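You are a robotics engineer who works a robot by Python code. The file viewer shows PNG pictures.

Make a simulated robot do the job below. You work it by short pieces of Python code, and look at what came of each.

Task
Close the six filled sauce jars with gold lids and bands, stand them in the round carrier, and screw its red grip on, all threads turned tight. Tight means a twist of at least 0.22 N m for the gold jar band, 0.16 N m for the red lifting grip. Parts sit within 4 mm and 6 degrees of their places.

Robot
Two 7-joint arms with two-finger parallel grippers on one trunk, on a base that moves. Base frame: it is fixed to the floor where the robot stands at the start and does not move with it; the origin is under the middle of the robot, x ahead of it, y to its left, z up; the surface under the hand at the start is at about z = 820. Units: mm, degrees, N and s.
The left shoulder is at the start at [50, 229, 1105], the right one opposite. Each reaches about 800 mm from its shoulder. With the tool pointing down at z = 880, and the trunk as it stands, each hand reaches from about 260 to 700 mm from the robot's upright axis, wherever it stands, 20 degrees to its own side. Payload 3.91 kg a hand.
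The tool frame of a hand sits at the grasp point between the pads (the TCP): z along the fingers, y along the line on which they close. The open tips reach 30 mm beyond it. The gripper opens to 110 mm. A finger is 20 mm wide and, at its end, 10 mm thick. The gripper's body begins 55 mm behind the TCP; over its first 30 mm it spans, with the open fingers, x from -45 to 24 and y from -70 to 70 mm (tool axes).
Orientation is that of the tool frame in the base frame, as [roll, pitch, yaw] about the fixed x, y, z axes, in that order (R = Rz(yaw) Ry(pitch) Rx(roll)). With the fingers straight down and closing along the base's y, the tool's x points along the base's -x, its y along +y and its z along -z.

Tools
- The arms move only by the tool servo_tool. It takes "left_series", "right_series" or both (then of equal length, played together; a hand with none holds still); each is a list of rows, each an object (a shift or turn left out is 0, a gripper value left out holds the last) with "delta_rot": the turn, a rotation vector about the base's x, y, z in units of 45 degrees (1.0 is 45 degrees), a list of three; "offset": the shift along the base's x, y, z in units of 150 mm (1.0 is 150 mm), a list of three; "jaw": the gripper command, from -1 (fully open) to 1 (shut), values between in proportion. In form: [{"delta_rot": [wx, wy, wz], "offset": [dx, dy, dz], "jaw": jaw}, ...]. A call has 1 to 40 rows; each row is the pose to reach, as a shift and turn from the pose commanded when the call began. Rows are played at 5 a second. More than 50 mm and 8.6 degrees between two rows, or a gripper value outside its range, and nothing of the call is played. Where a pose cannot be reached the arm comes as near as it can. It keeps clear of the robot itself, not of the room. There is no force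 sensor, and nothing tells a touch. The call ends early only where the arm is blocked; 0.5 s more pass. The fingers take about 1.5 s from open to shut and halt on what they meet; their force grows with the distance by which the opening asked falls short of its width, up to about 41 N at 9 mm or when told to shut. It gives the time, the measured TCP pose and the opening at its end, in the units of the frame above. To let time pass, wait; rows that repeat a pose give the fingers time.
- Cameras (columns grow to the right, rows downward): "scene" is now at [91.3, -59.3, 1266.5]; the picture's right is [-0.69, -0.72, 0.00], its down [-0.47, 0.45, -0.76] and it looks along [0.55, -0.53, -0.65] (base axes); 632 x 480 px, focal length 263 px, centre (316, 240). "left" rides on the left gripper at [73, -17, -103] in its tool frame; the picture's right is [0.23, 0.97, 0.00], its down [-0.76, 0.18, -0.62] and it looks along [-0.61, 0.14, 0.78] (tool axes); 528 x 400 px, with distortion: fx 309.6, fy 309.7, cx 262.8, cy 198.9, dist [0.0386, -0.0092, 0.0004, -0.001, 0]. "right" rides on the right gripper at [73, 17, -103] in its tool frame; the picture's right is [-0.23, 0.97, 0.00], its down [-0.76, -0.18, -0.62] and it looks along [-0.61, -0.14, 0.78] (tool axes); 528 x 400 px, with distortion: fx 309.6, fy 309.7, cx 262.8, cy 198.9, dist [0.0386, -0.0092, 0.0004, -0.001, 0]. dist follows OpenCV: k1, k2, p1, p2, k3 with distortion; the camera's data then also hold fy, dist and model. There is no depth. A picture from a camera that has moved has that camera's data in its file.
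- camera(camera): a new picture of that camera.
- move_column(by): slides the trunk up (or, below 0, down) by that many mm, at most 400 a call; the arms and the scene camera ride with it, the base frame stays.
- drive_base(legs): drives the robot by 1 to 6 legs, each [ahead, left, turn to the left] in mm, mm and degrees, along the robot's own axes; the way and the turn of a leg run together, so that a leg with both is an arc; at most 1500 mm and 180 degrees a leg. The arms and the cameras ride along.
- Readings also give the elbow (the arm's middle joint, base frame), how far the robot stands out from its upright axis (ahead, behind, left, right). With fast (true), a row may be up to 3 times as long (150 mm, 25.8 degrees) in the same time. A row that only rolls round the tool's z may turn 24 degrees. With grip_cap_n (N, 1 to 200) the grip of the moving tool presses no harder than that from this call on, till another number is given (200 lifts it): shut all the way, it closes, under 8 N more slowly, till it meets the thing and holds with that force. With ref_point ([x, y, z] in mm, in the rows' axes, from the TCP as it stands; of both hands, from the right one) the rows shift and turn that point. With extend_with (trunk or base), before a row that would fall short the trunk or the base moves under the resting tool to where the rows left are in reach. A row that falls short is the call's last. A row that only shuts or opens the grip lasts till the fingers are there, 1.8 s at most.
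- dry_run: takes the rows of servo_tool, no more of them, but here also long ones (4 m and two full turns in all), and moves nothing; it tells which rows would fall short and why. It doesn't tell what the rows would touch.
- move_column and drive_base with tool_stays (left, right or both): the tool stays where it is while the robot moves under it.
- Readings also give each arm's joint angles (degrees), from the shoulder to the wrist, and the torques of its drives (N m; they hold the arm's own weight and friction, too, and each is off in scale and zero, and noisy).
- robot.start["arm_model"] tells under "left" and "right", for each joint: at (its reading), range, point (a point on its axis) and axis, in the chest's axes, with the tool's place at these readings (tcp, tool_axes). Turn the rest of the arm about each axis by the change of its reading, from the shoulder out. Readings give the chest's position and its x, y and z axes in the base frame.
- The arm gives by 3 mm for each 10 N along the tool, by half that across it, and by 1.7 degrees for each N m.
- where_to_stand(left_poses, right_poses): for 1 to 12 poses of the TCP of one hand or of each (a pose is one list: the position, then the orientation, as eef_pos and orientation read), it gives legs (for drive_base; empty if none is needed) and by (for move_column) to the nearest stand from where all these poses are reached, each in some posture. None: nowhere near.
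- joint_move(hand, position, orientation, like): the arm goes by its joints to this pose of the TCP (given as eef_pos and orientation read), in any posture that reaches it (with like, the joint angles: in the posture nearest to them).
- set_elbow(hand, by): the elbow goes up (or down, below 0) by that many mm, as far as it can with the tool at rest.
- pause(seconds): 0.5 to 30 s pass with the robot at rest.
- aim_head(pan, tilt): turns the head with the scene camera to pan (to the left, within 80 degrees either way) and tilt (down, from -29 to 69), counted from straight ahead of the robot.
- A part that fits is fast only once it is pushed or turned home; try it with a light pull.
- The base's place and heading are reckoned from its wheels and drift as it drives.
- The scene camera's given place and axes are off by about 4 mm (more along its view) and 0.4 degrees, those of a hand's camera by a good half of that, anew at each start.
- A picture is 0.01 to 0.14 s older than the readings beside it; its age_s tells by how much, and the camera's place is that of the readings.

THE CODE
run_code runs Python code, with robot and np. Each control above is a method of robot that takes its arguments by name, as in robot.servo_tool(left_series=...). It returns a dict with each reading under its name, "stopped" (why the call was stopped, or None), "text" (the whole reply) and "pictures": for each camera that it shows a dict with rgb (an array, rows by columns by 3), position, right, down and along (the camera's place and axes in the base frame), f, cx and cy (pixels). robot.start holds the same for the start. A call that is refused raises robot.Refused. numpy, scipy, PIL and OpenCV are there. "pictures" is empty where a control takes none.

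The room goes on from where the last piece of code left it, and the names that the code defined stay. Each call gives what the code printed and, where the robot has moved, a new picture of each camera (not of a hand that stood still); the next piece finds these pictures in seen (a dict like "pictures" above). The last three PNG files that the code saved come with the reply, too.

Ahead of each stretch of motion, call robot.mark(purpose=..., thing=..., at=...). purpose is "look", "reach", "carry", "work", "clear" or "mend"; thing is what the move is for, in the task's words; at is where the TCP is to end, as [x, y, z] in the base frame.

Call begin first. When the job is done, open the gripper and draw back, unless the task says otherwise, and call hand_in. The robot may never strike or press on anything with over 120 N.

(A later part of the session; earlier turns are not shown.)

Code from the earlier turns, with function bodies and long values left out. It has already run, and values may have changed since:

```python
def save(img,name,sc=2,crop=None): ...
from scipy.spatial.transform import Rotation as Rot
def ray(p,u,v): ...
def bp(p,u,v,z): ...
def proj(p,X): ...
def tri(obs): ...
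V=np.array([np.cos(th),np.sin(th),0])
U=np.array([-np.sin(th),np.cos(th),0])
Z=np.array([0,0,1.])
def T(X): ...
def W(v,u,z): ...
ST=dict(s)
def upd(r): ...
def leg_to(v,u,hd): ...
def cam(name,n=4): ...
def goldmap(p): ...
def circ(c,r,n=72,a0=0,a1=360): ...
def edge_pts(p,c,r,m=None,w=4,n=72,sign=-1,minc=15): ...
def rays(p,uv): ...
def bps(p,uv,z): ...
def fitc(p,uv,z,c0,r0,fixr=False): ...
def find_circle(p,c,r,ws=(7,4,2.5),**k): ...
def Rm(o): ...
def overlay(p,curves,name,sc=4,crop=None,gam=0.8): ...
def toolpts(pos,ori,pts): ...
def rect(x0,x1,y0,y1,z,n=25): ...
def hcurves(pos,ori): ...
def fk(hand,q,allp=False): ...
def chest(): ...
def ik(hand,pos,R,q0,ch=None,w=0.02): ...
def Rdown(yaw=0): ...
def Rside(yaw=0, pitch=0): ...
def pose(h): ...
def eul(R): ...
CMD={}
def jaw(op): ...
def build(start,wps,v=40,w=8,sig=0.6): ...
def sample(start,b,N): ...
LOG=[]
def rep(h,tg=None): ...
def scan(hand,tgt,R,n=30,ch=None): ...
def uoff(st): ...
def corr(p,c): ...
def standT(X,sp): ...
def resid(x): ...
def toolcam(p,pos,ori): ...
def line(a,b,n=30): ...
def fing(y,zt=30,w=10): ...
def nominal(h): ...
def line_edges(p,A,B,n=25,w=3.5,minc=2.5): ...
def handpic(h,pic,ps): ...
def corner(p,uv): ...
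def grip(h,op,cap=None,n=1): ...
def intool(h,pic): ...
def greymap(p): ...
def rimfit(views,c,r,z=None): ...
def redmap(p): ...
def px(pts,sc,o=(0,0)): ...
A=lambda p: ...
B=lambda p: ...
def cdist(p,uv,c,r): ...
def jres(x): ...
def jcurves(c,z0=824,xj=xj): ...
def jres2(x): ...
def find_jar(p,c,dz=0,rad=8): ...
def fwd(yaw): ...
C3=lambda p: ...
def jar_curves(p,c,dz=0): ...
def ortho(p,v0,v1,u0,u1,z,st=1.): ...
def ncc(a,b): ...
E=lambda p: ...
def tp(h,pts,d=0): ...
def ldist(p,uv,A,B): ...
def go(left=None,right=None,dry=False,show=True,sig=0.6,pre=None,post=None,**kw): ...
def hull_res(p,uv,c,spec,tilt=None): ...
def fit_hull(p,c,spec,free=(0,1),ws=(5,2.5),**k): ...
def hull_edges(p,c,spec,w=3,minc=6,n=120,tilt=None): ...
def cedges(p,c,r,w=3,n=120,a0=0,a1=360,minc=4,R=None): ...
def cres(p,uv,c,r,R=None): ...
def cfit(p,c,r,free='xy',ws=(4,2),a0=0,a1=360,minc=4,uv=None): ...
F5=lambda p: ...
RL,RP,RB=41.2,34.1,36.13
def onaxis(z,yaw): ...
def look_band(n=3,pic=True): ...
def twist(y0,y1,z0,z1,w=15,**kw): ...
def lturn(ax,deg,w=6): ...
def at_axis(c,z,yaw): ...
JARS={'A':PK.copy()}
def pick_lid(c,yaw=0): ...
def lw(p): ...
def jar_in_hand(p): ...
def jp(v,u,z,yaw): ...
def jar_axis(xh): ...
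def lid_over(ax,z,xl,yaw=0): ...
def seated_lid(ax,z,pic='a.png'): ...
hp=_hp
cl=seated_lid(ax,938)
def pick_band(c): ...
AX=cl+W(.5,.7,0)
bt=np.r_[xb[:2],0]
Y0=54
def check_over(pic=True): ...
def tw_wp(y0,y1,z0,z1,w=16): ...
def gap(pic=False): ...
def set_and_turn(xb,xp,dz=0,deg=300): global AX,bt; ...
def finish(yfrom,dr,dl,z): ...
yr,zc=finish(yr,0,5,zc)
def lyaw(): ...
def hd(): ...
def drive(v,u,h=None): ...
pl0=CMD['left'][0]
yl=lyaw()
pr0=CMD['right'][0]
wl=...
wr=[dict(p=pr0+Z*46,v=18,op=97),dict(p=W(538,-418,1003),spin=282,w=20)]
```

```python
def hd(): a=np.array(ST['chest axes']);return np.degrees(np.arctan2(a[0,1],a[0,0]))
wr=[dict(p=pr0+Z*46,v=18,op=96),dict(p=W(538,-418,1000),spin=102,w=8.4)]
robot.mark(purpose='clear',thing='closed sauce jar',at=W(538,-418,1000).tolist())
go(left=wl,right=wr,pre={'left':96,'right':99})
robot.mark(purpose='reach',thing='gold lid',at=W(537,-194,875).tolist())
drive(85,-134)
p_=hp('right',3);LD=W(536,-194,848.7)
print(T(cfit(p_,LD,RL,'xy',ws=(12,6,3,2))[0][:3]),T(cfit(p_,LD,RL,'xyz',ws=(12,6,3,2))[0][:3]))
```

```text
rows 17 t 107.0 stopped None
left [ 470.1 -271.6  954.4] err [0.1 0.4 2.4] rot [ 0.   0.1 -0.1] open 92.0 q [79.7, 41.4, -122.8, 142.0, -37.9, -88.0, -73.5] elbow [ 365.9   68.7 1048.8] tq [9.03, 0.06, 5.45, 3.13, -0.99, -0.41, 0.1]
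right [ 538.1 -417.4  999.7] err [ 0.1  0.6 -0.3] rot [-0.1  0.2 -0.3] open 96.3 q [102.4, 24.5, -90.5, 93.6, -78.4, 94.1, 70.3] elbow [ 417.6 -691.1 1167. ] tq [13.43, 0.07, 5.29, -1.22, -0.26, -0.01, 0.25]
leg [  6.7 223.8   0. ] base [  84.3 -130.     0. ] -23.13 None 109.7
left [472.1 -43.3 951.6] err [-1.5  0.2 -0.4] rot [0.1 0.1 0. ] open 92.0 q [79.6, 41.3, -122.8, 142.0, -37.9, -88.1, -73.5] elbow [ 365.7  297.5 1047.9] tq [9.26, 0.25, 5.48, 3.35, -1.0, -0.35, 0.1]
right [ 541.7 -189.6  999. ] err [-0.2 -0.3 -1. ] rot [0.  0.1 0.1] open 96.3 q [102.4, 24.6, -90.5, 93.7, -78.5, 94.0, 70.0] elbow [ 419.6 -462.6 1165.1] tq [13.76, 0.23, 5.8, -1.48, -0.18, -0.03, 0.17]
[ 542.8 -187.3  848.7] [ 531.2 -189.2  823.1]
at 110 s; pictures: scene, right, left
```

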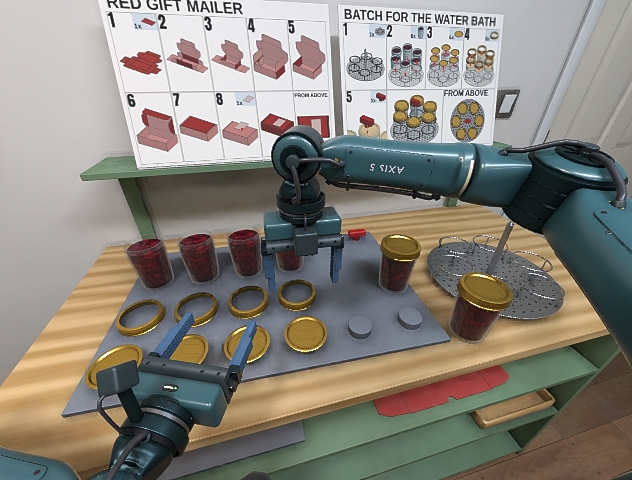

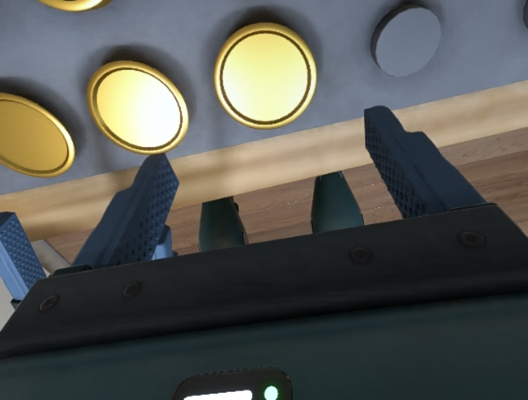

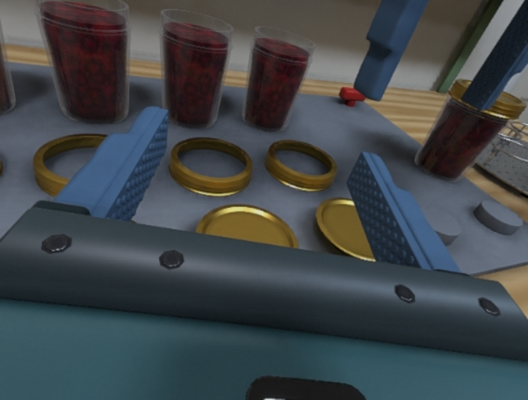

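```python
def lid_fit(p,c,pic=None):
    c=np.array(c,float)
    for w in(12,5,2.5):
        uv=hull_edges(p,c,[(0,RL)],w=w);x,e,n=cfit(p,c,RL,'xy',ws=(1,),uv=uv);c=x[:3]
    x2=cfit(p,c,RL,'xyz',ws=(1,),uv=uv)[0];x3=cfit(p,c-Z*2.5,RP,'xyz',ws=(1.5,))[0]
    print('lid',T(c),round(e,2),n,'free z',T(x2[:3]),'panel',T(x3[:3]))
    if pic: overlay(p,[circ(c,RL,90)],pic,5,(160,0,370,170))
    return c
c=lid_fit(p_,W(538,-190,848.7),'a.png')
```

```text
lid [ 535.4 -188.7  848.7] 0.34 120 free z [ 534.8 -189.2  846. ] panel [ 535.6 -189.   848.1]
at 110 s; pictures: a.png
```

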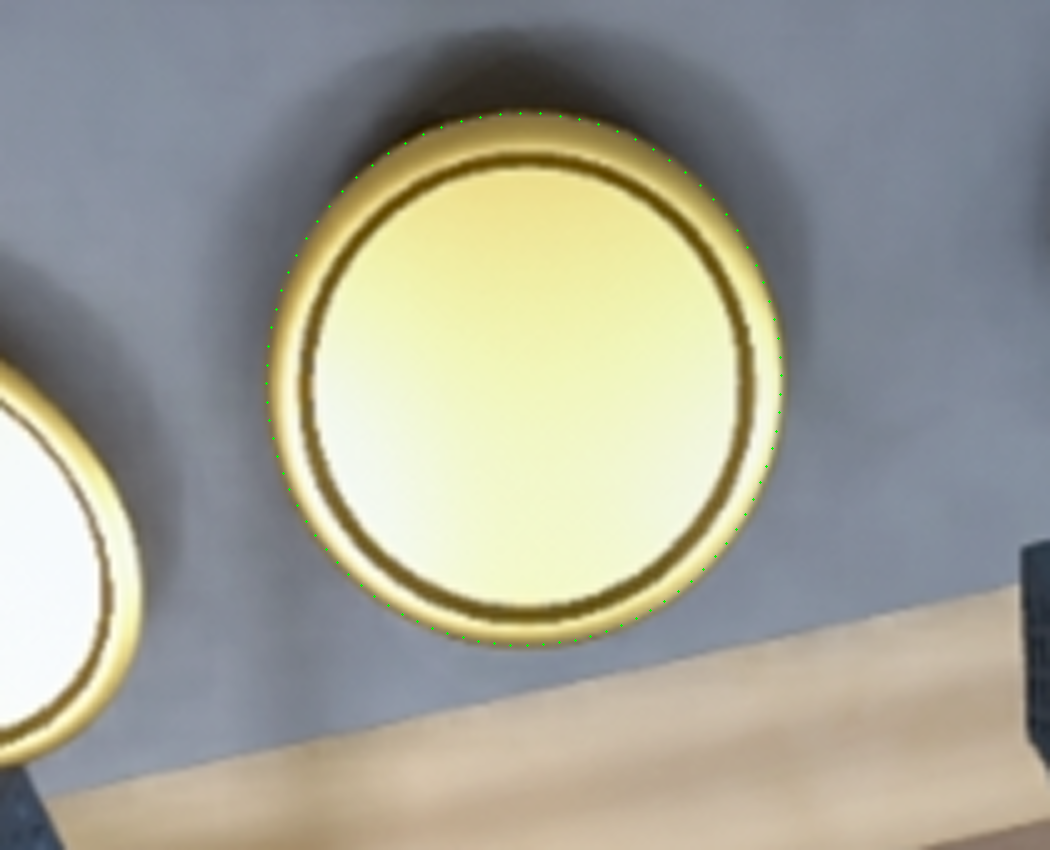

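```python
def pick_lid(c,yaw):
    g=np.r_[c[:2],875.0]
    go(right=[dict(p=g+Z*25,R=Rdown(yaw),op=96,v=34),dict(p=g,v=12)],post={'right':0},grip_cap_n=12)
    return g
def lid_in_hand():
    t=intool('right',hp('right',3));c=np.array([0,0,26.5])
    uv=hull_edges(t,c,[(0,RL)],w=4);x=cfit(t,c,RL,'xyzab',ws=(1,),uv=uv)[0];x2=cfit(t,x[:3],RL,'xyzab',ws=(2,))
    print('lid in hand',x,x2[0],round(x2[1],2));return x2[0]
g=pick_lid(c,-180);xl=lid_in_hand()
pl_=hp('left',3);J,sc_=find_jar(pl_,W(785,-187.5,0),rad=6);print(T(J),sc_)
overlay(pl_,jar_curves(pl_,J),'a.png',5,(150,0,380,200),0.6)
```

```text
rows 7 t 112.7 stopped None
right [ 534.6 -187.7  875.8] err [-0.8  1.1  0.8] rot [0.  0.1 0.2] open 82.1 q [90.6, 25.2, -97.7, 97.2, -90.4, 82.6, 72.5] elbow [ 425.6 -463.5 1104.3] tq [13.62, -0.35, 5.92, -0.72, -0.15, 0.06, 0.2]
lid in hand [ 0.76  0.04 25.84 41.2   0.04  0.13] [ 0.62 -0.04 26.29 41.2   0.01 -0.35] 0.07
[ 790.  -190.2  824. ] 20.071957689484393
at 113 s; pictures: scene, right, left, a.png
```

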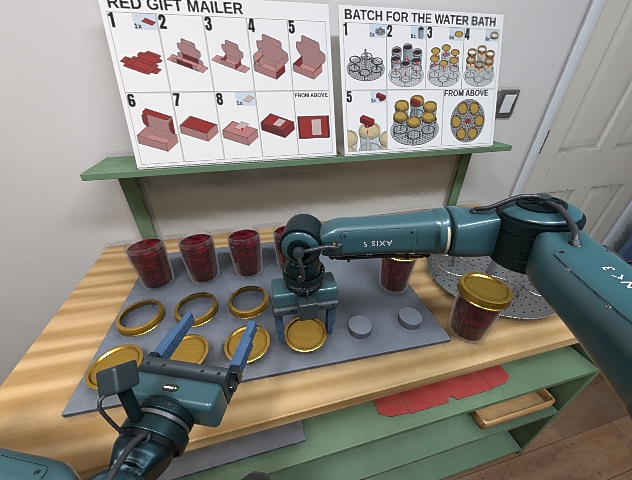

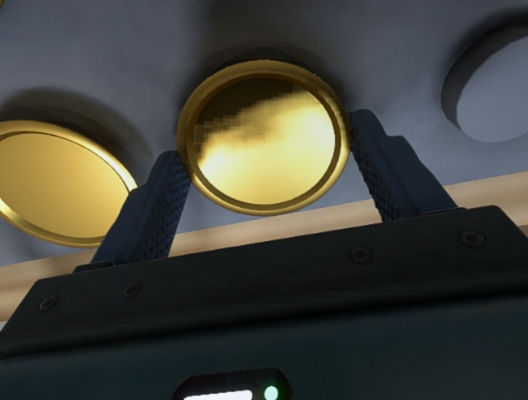

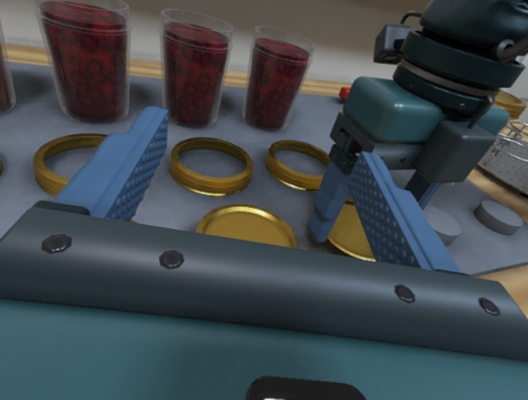

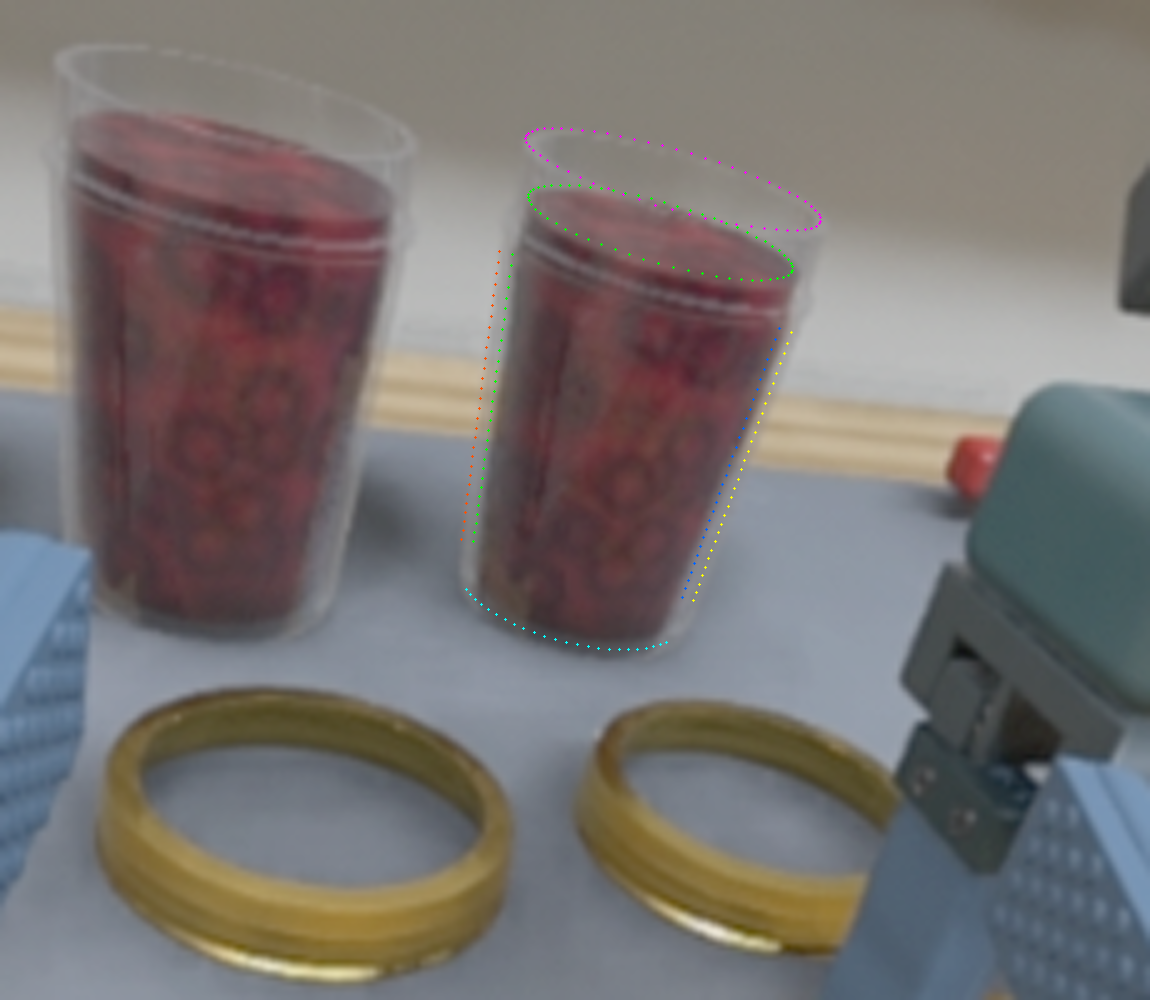

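```python
def to_jar(g,J,wait,yw=-8):
    wr=[dict(p=g+Z*35,v=20),dict(p=(g+wait)/2*[1,1,0]+Z*1010,R=Rdown(-145),v=40,w=8.4),dict(p=wait,R=Rdown(-95),v=40,w=8.4)]
    wl=[dict(n=5),dict(p=J+Z*96-190*fwd(yw),R=Rside(yw),v=36,op=92),dict(p=J+Z*78-105*fwd(yw),v=30)]
    go(left=wl,right=wr,dry=True)
    robot.mark(purpose='reach',thing='filled sauce jar',at=(J+Z*78-14*fwd(yw)).tolist())
    go(left=wl,right=wr)
    pj=hp('left');c1,sc_=find_jar(pj,J,rad=5);print('jar',T(c1),round(sc_,1))
    overlay(pj,jar_curves(pj,c1),'a.png',4,(130,0,420,220),0.6);return c1
SPOT=W(605,-322,0)
J=to_jar(g,W(785,-188,824),W(590,-375,1065))
```

```text
15 every row is in reach
rows 15 t 116.2 stopped None
left [ 680.4 -172.6  901.8] err [-0.6  0.8 -0.2] rot [ 0. -0. -0.] open 92.0 q [73.6, 7.1, -107.0, 83.1, -21.1, -73.5, -68.8] elbow [ 424.3  125.2 1011.1] tq [14.95, -0.78, 6.68, 1.78, -0.9, -0.34, 0.15]
right [ 588.2 -375.1 1065.1] err [-1.8 -0.1  0.1] rot [-0.3  0.1 -0. ] open 82.1 q [105.2, 44.3, -85.1, 84.8, -80.4, 106.5, -42.0] elbow [ 366.5 -554.8 1165.8] tq [13.36, -1.38, 5.49, -1.07, -0.22, -0.04, 0.22]
jar [ 784.2 -188.1  824. ] 19.4
at 116 s; pictures: scene, right, left, a.png
```

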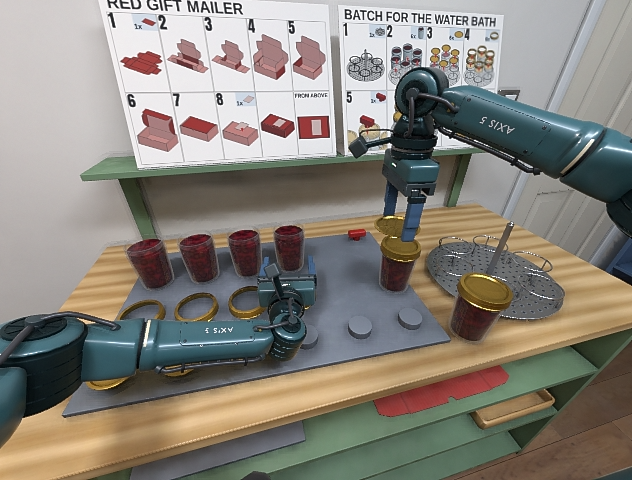

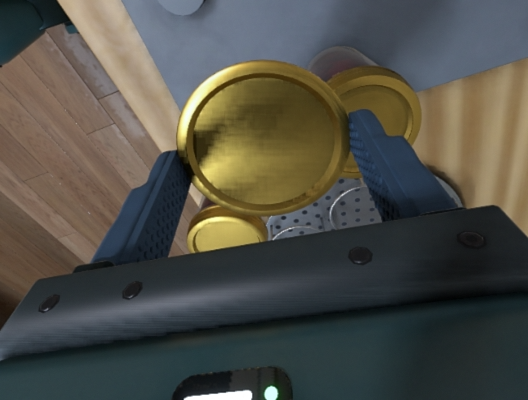

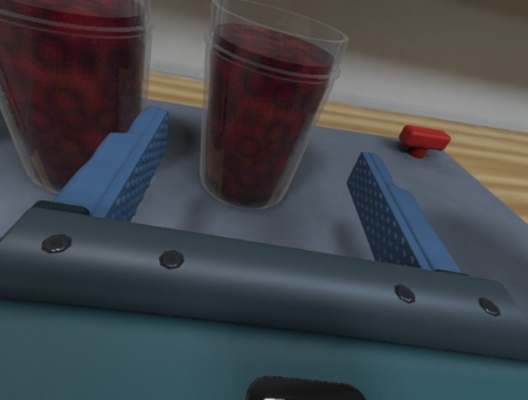

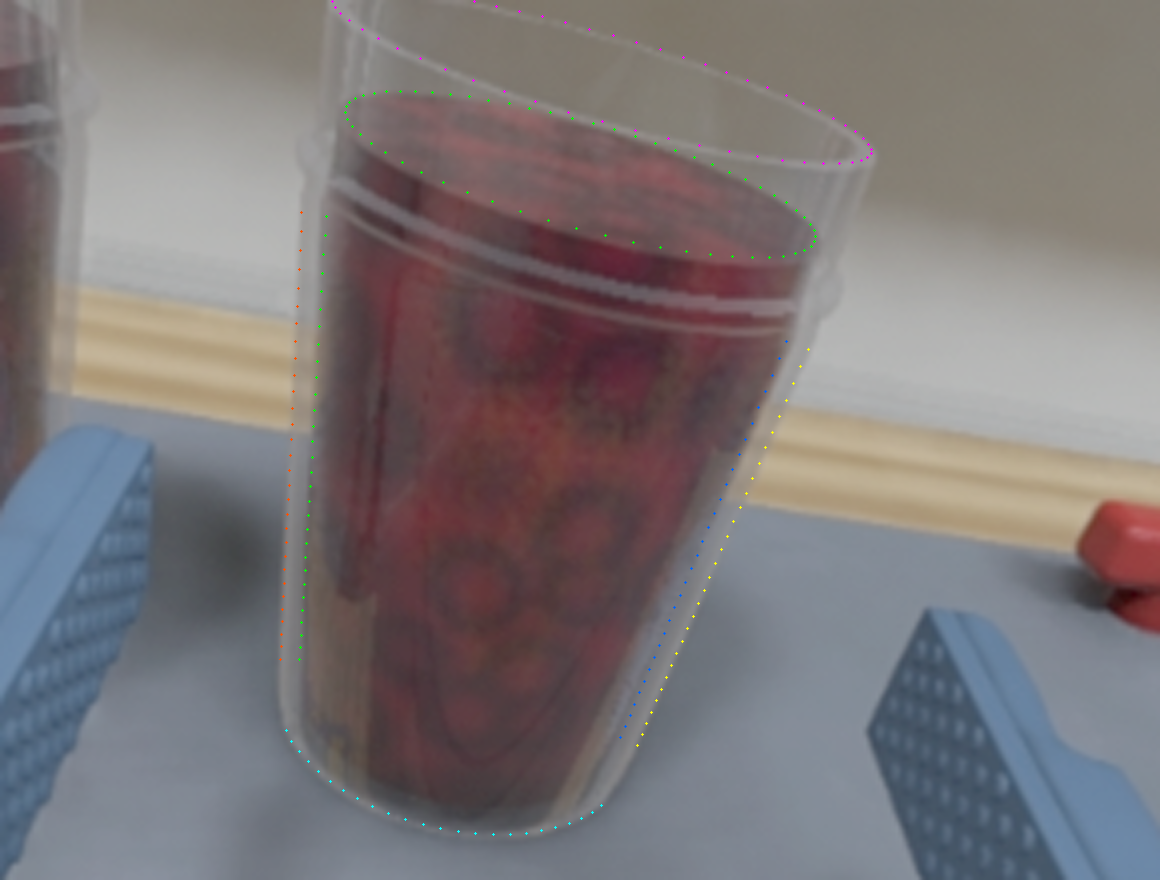

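```python
def fetch(J,spot,yw=-8,y2=-22):
    go(left=[dict(p=J+Z*78-14*fwd(yw),v=20,op=92)],post={'left':0})
    print('at grasp',jar_in_hand(hp('left',3)))
    j=T(J);sp=T(spot);p0=CMD['left'][0]
    wp=[dict(p=p0+Z*20-8*fwd(yw),v=13),dict(jp(j[0]-70,j[1]-8,933,yw-3),v=28),dict(jp(sp[0]+15,sp[1]+35,933,y2),v=30),dict(jp(sp[0],sp[1],922,y2),v=18),dict(jp(sp[0],sp[1],907,y2),v=10),dict(jp(sp[0],sp[1],900.8,y2),v=4)]
    robot.mark(purpose='carry',thing='filled sauce jar',at=wp[-1]['p'].tolist())
    go(left=wp);k=hp('left',3);x=cfit(lw(k),[12.5,0,33.5],36.7,'xyzab',ws=(6,4,2),minc=3);print('at spot',x,jar_in_hand(k));return x[0]
def jar_axis(xh):
    p,R=CMD['left'];return p+R[:,2]*(xh[0]+.4)-R[:,1]*(xh[1]+.4)
def lid_down(xh,yaw,dz):
    xl=lid_in_hand();ax=jar_axis(xh);print('axis',T(ax))
    robot.mark(purpose='carry',thing='gold lid',at=lid_over(ax,969+dz,xl,yaw).tolist())
    go(right=[dict(p=lid_over(ax,1005+dz,xl,yaw),R=Rdown(yaw),v=30),dict(p=lid_over(ax,975+dz,xl,yaw),v=14),dict(p=lid_over(ax,969.3+dz,xl,yaw),v=4)])
    a=hp('left',3);overlay(a,[circ(np.r_[ax[:2],969.3+dz-xl[2]],RL,120),circ(np.r_[ax[:2],937.6+dz],40.3,120)],'a.png',5,(140,0,450,150),.6);return ax
xh=fetch(J,W(605,-320,0))
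go(left=lturn(jar_axis(xh),26),dry=True)
DZ=9.3
ax=lid_down(xh,-80,DZ)
```

```text
rows 7 t 118.9 stopped None
left [ 770.2 -186.1  903.1] err [-0.1  0.1  1.1] rot [-0.1  0.1  0. ] open 79.2 q [73.3, -2.3, -104.7, 55.4, -21.7, -55.1, -64.3] elbow [ 425.6   72.6 1010.3] tq [16.23, -1.26, 5.78, 0.69, -0.78, -0.4, 0.1]
at grasp (array([11.62, -0.16, 32.85, 36.7 ,  0.  ,  0.  ]), 0.13886362256948104, 120)
rows 16 t 122.5 stopped None
left [ 592.5 -314.5  903.1] err [-0.5  0.6  2.3] rot [ 0.  -0.1  0.1] open 79.2 q [71.2, -8.6, -108.8, 80.3, -22.2, -73.0, -71.2] elbow [ 416.3   41.8 1000.8] tq [11.57, -4.55, 6.62, 2.38, -0.91, 0.05, 0.08]
at spot (array([11.11, -0.28, 33.07, 36.7 ,  0.2 ,  0.01]), 0.1044285262434812, 119) (array([11.21, -0.2 , 33.03, 36.7 ,  0.  ,  0.  ]), 0.15722010853552604, 120)
7 every row is in reach
lid in hand [ 0.65  0.09 25.89 41.2   0.52  0.64] [ 0.32  0.12 26.68 41.2   0.72 -0.06] 0.12
axis [ 603.7 -319.3  900.8]
rows 9 t 124.8 stopped None
right [ 603.1 -319.6  977.1] err [-0.5  0.  -1.5] rot [-0.   0.2 -0.3] open 82.1 q [96.0, 38.5, -87.4, 86.1, -85.7, 96.8, -51.1] elbow [ 390.1 -530.1 1130.8] tq [14.03, -0.36, 5.85, -0.66, -0.16, -0.01, 0.22]
at 125 s; pictures: scene, right, left, a.png
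```

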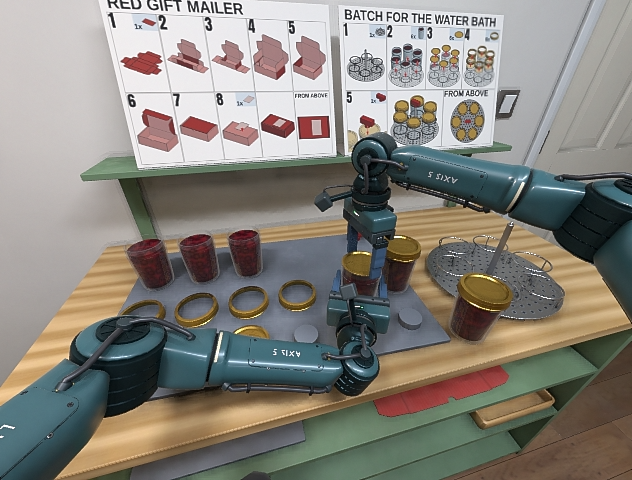

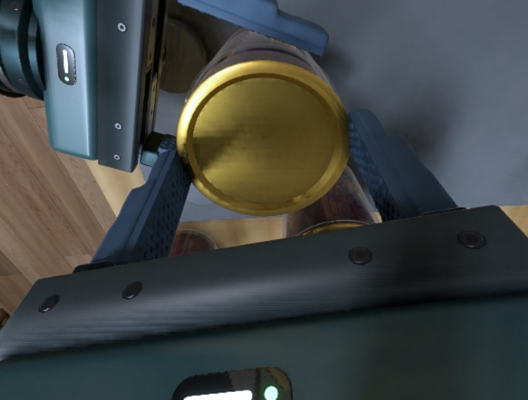

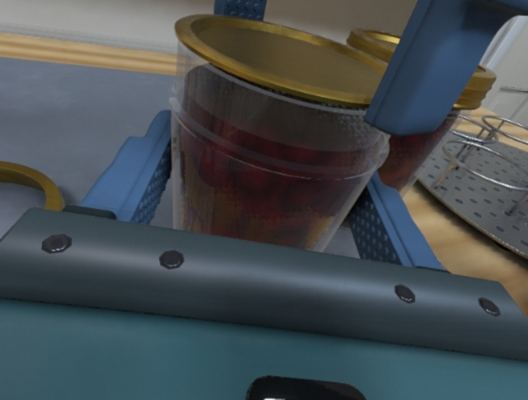

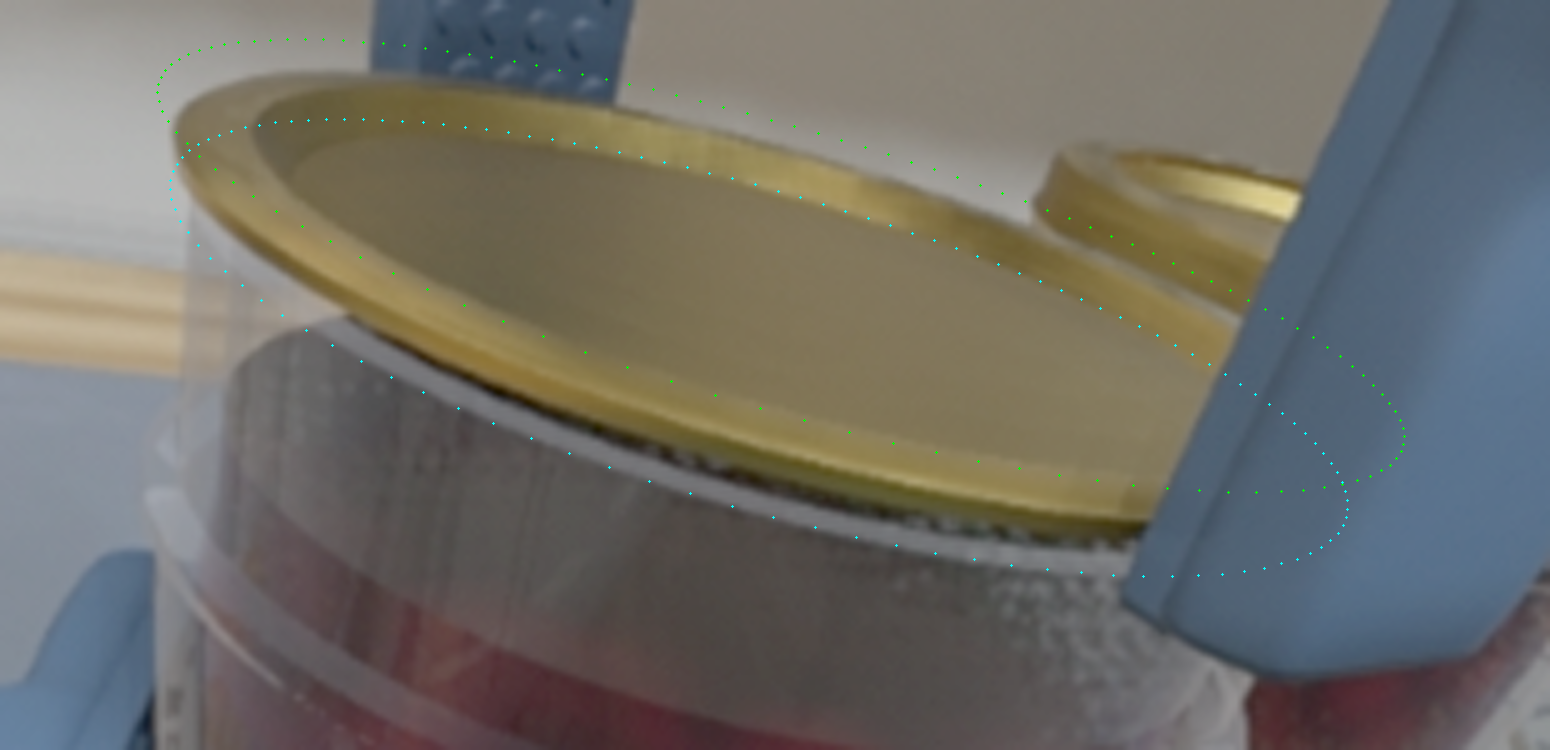

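```python
def to_band(BD,ax,dz,yb=15):
    wp=[dict(p=CMD['right'][0]+Z*30,v=17,op=100),dict(p=np.r_[BD[:2]*.85+ax[:2]*.15,1000],R=Rdown(yb-15),v=38,w=8.4),dict(p=np.r_[BD[:2],931],R=Rdown(yb),v=26)]
    go(right=wp,dry=True)
    robot.mark(purpose='reach',thing='gold jar band',at=np.r_[BD[:2],862].tolist())
    go(right=wp,pre={'right':93})
    cl=seated_lid(ax,937.5+dz)
    p_=hp('right',3);x=cfit(p_,BD,RB,'xy',ws=(6,3,2));x2=cfit(p_,x[0][:3],RB,'xyz',ws=(2,));print('band',T(x[0][:3]),round(x[1],2),T(x2[0][:3]),round(x2[1],2))
    overlay(p_,[circ(x2[0][:3],RB,90)],'b.png',4,(160,0,370,180))
    return cl,(x[0][:3]+x2[0][:3])/2
cl,cb=to_band(W(654.5,-187,847),ax,DZ)
```

```text
17 every row is in reach
rows 17 t 128.9 stopped None
right [ 654.3 -188.4  930.1] err [-0.2 -1.4 -0.9] rot [ 0.1  0.2 -0.1] open 99.9 q [91.1, 12.8, -88.6, 61.2, -89.6, 92.1, -145.8] elbow [ 444.9 -398.4 1110.9] tq [15.9, -0.74, 4.94, -0.32, -0.27, -0.04, 0.22]
seated lid [ 605.6 -320.5  947.1] tilt [ 0.43 -0.48] res 0.66 135
band [ 656.5 -187.9  847. ] 0.21 [ 656.1 -187.9  848.1] 0.05
at 129 s; pictures: scene, right, left, a.png, b.png
```

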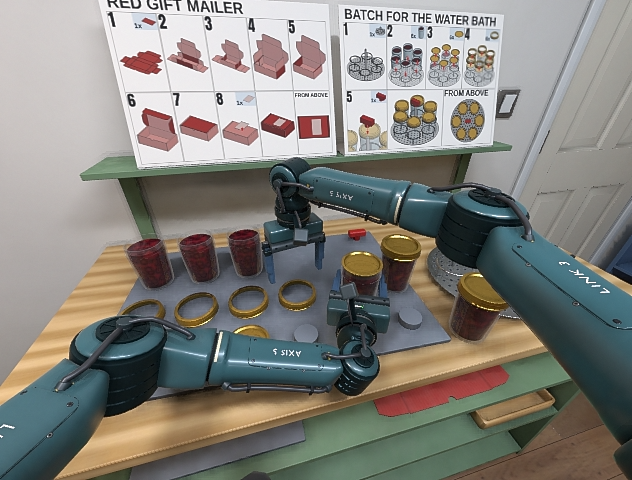

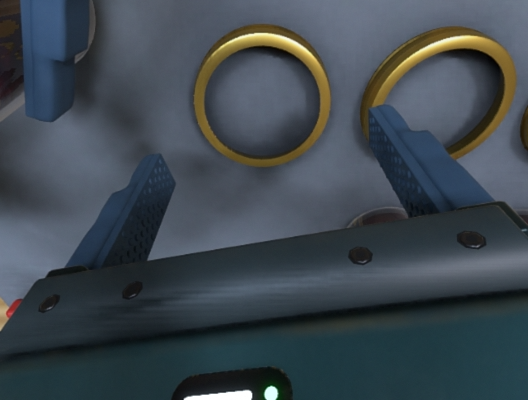

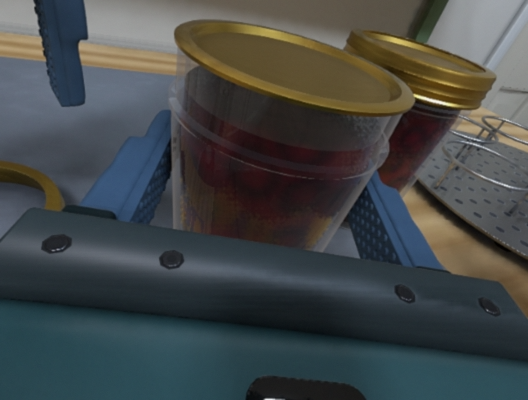

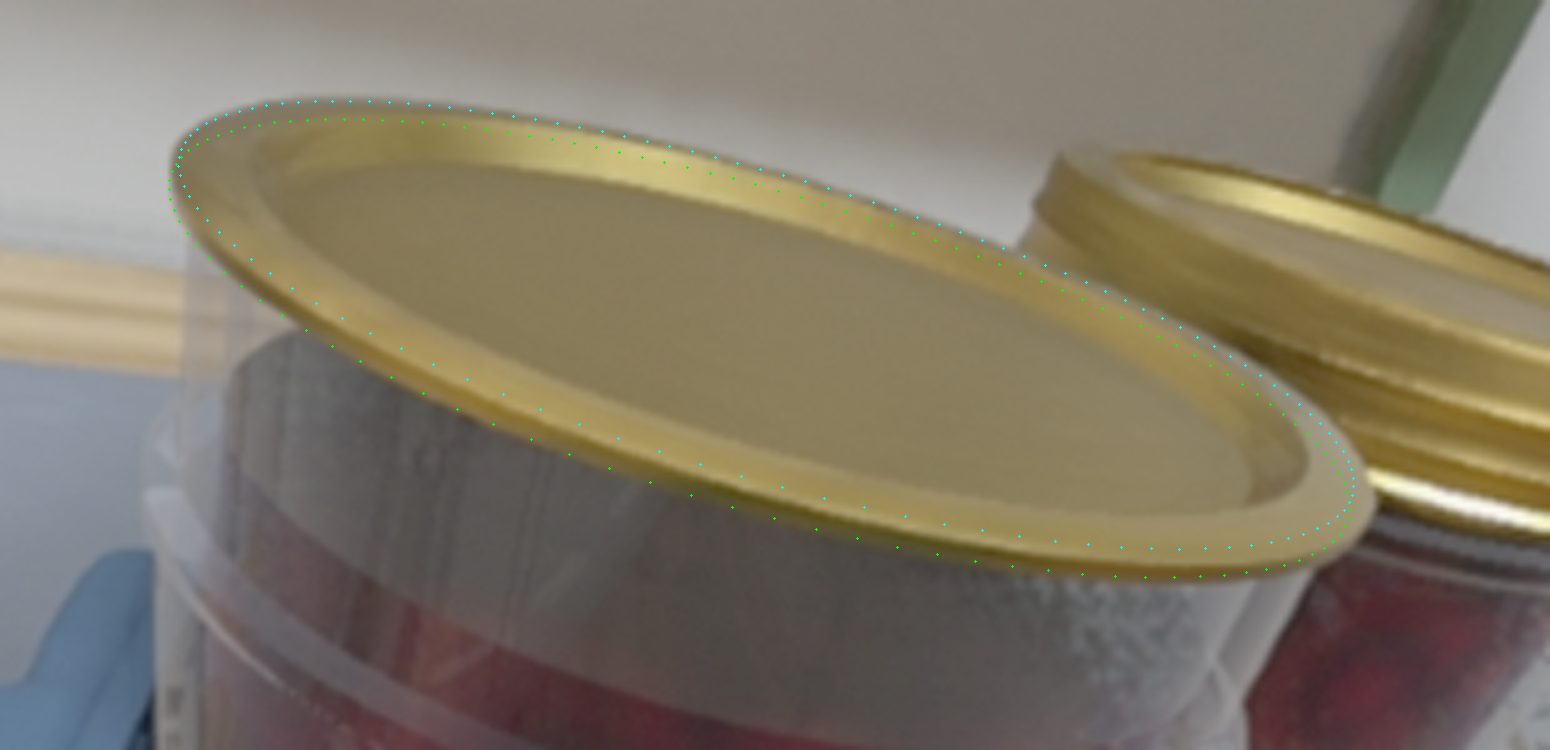

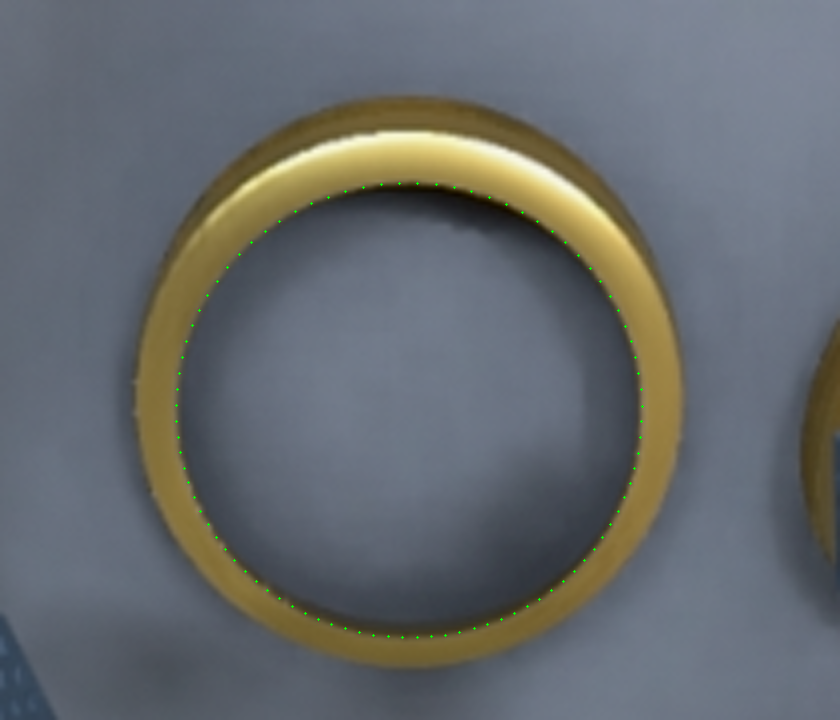

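```python
def check_over(dz):
    a=hp('right',3);b=hp('left',3);t=intool('right',a);zt=CMD['right'][0][2]-939.3-dz
    xb=cfit(t,np.r_[bt[:2],15.5],RB,'xyzab')[0];xp=cfit(t,np.r_[bt[:2],zt+2.5],RP,'xyz',a0=70,a1=290,minc=2)
    print('band',xb,'panel',xp[0],round(xp[1],2),'expected z',round(zt+2.5,1),'offset',(xp[0][:2]-xb[:2]).round(2))
    overlay(t,[circ(xb[:3],RB,90),circ(xp[0][:3],RP,90)],'a.png',4,(140,20,400,250))
    overlay(b,[circ(tp('right',[[xb[0],xb[1],xb[2]+15.6]])[0],44,120),circ(cl,RL,120)],'b.png',4,(140,0,480,150),.6)
    return xb,xp[0]
def band_over(cb,dz):
    global bt
    go(right=[dict(p=np.r_[cb[:2],862.])],dry=True)
    g,xb=pick_band(cb);bt=np.r_[xb[:2],0]
    robot.mark(purpose='carry',thing='gold jar band',at=onaxis(961+dz,Y0).tolist())
    go(right=[dict(p=g+Z*50,v=24),dict(p=g+Z*135+(onaxis(0,Y0)-g)*[.12,.12,0],v=36),dict(p=onaxis(1001+dz,Y0),R=Rdown(Y0),v=32),dict(p=onaxis(977+dz,Y0),v=12)])
    return check_over(dz)
cl=W(604,-320.3,947.3);AX=cl+W(.3,.6,0);Y0=37
xb,xp=band_over(cb,DZ)
```

```text
4 every row is in reach
rows 6 t 131.2 stopped None
right [ 655.7 -186.8  861.5] err [-0.5  1.1 -0.5] rot [ 0.1  0.2 -0.2] open 87.5 q [85.0, 12.1, -91.3, 59.5, -92.9, 85.7, -146.6] elbow [ 444.8 -396.2 1075.9] tq [15.74, -0.82, 4.61, 0.19, -0.21, -0.01, 0.2]
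band in hand [ 1.   -0.   14.5  36.13 -0.12  0.21] 0.04
rows 13 t 134.3 stopped None
right [ 604.5 -319.2  986.1] err [-0.6 -0.1 -0.2] rot [0.2 0.  0.2] open 87.3 q [95.0, 38.1, -84.3, 85.3, -86.6, 99.0, -168.8] elbow [ 391.7 -528.7 1128.5] tq [14.27, -0.19, 6.05, -0.9, -0.14, 0.06, 0.2]
band [ 0.92 -0.02 14.44 36.13  0.29 -0.42] panel [ 0.52  1.24 39.32 34.1   0.    0.  ] 0.08 expected z 40.2 offset [-0.4   1.26]
at 134 s; pictures: scene, right, a.png, b.png
```

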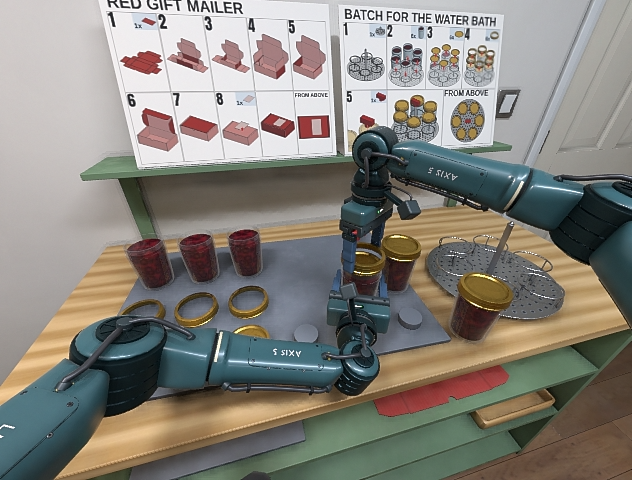

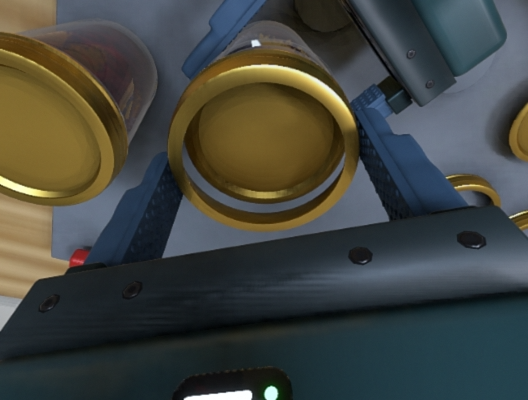

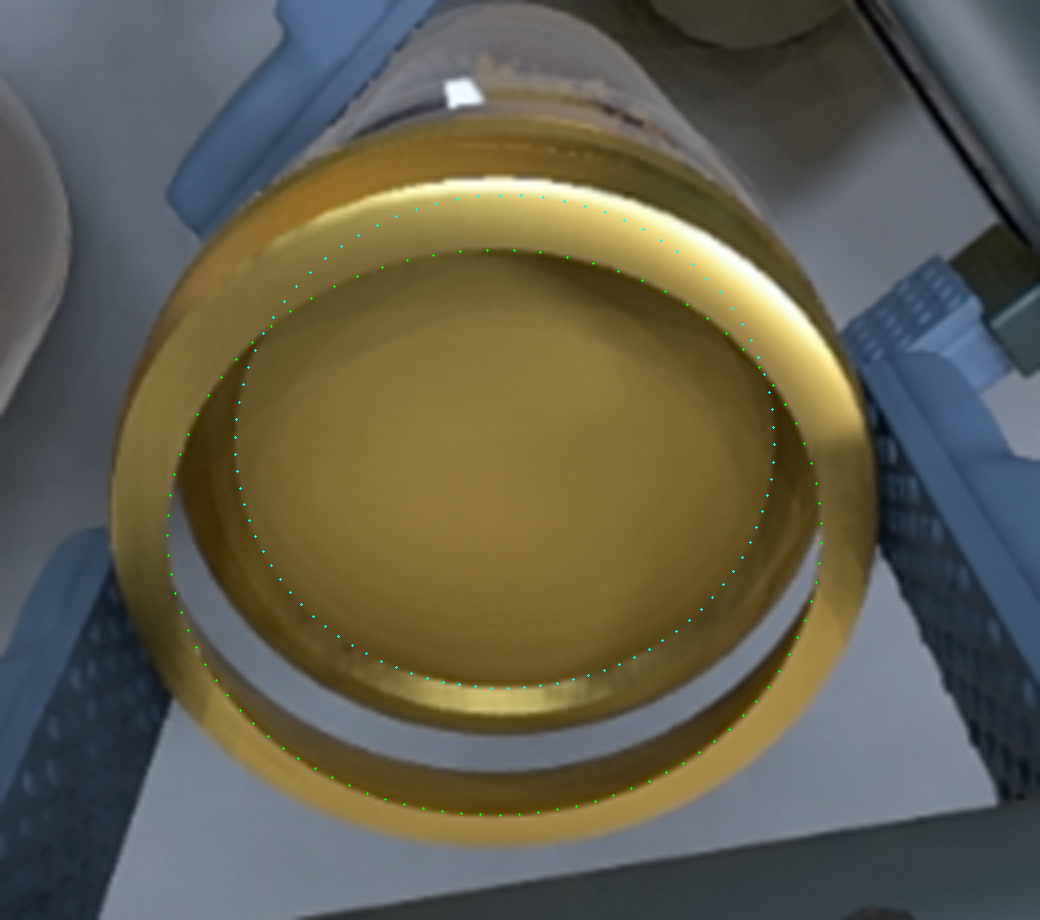

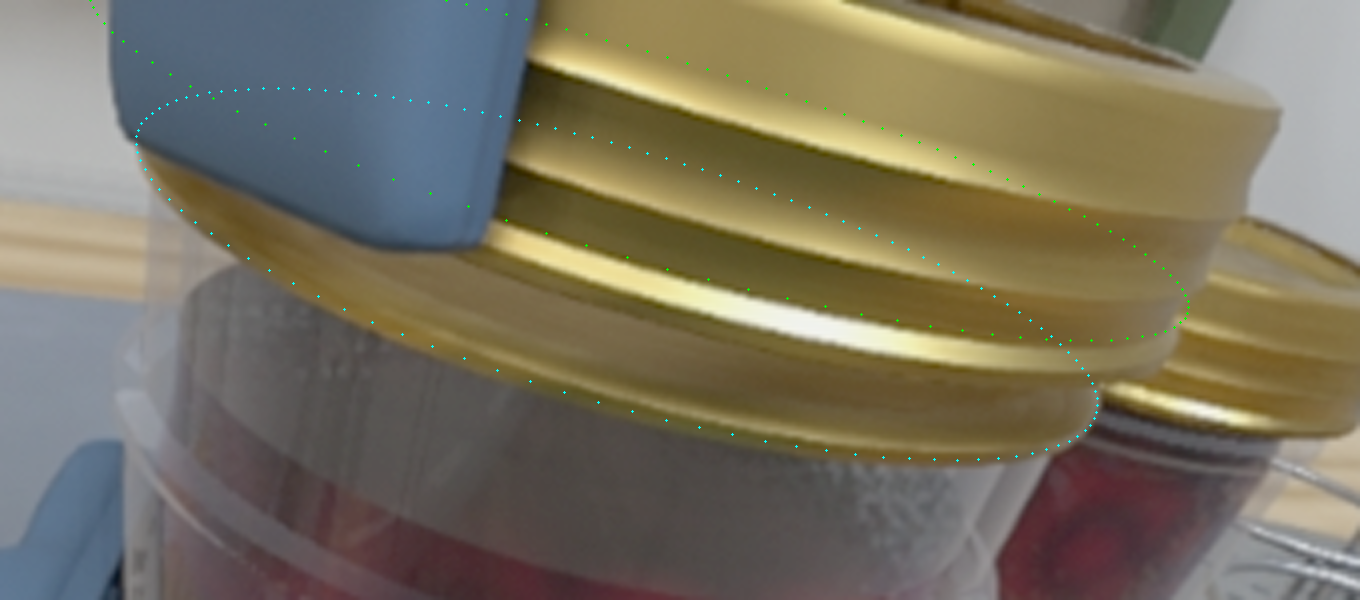

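```python
DZ=9.7
zc=set_and_turn(xb,xp,DZ)
```

```text
rows 27 t 140.1 stopped None
right [ 602.2 -316.   966.2] err [-1.7  1.6  1.4] rot [0.1 0.3 0.2] open 87.0 q [97.1, 38.4, -91.2, 86.4, -84.4, 93.9, 131.7] elbow [ 393.9 -530.9 1132.5] tq [12.46, -0.58, 4.93, -2.09, -0.94, -0.72, 0.26]
gap 5.18 band [ 1.28 -0.02 13.99] panel [ 1.43 -0.54 19.17] twist 0.05 give R 0.2 L 0.0 j7 131.7
at 140 s; pictures: scene, right, left
```

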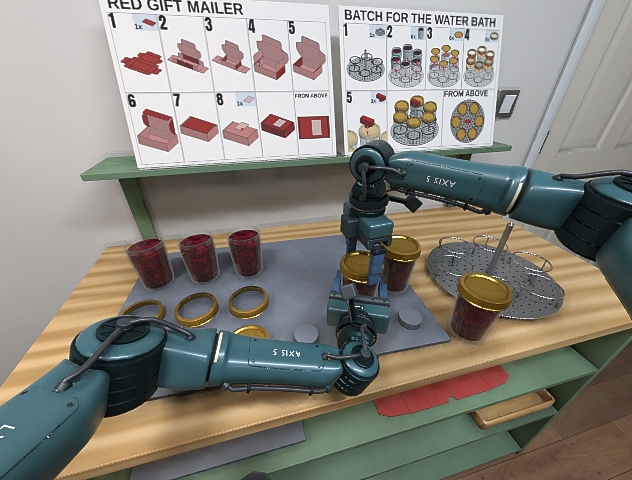

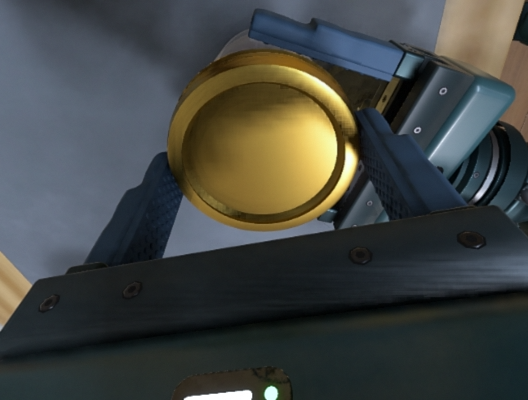

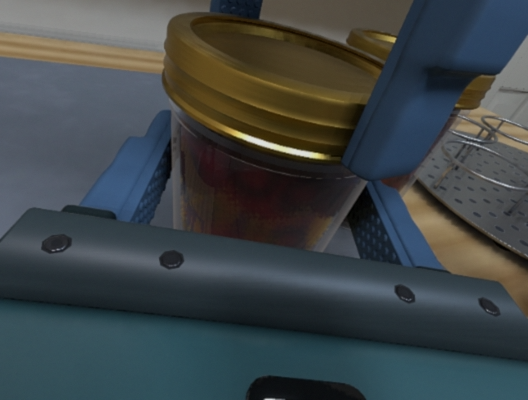

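```python
yr,zc=finish(Y0-300,37,24,zc)
```

```text
rows 7 t 141.9 stopped None
left [ 592.4 -318.4  902.9] err [0.7 1.6 2.1] rot [-0.  -0.  -1.1] open 79.4 q [64.9, -22.7, -104.3, 62.6, -18.9, -90.6, -76.1] elbow [383.5 -30.1 979.7] tq [10.16, -6.08, 5.35, 2.39, -0.81, -0.6, 0.16]
right [ 603.4 -317.4  964.3] err [-1.1  0.3 -0. ] rot [-0.   0.2  0.5] open 86.8 q [98.6, 38.3, -93.4, 86.3, -83.4, 92.6, 168.0] elbow [ 389.1 -529.2 1138.2] tq [13.18, -1.49, 5.13, -1.15, -0.25, -0.69, 0.56]
gap 4.79 band [ 1.77  0.11 13.86] panel [ 0.96 -0.58 18.65] twist 0.35 give R 0.5 L -1.1 j7 168.0
at 142 s; pictures: scene, right, left
```

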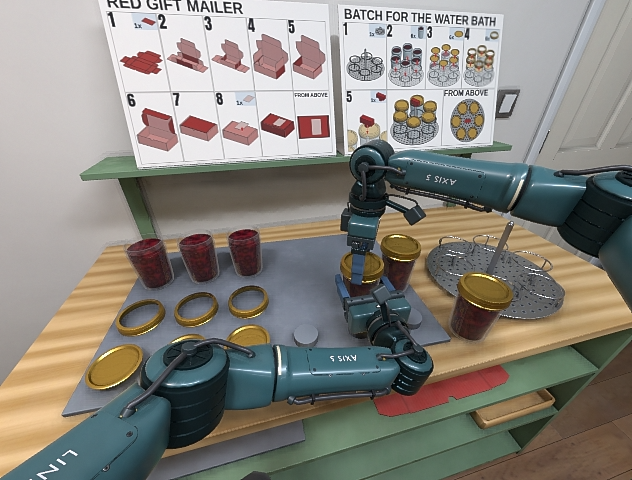

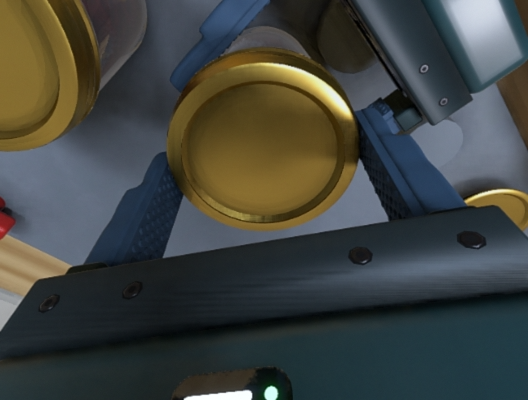

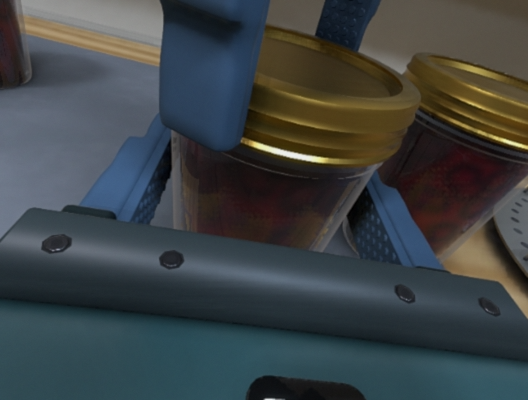

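```python
yr,zc=finish(yr,3,0,zc)
```

```text
rows 4 t 143.0 stopped None
right [ 603.4 -317.4  964.2] err [-1.1  0.3 -0.1] rot [-0.  -0.   0.8] open 86.9 q [98.7, 38.4, -93.4, 86.5, -83.4, 92.5, 170.9] elbow [ 391.9 -533.5 1140.7] tq [12.31, -1.41, 5.61, -0.85, 0.29, -0.54, 0.81]
gap 4.95 band [ 1.83  0.04 13.73] panel [ 0.83 -0.6  18.67] twist 0.60 give R 0.8 L -1.1 j7 170.9
at 143 s; pictures: scene, left
```

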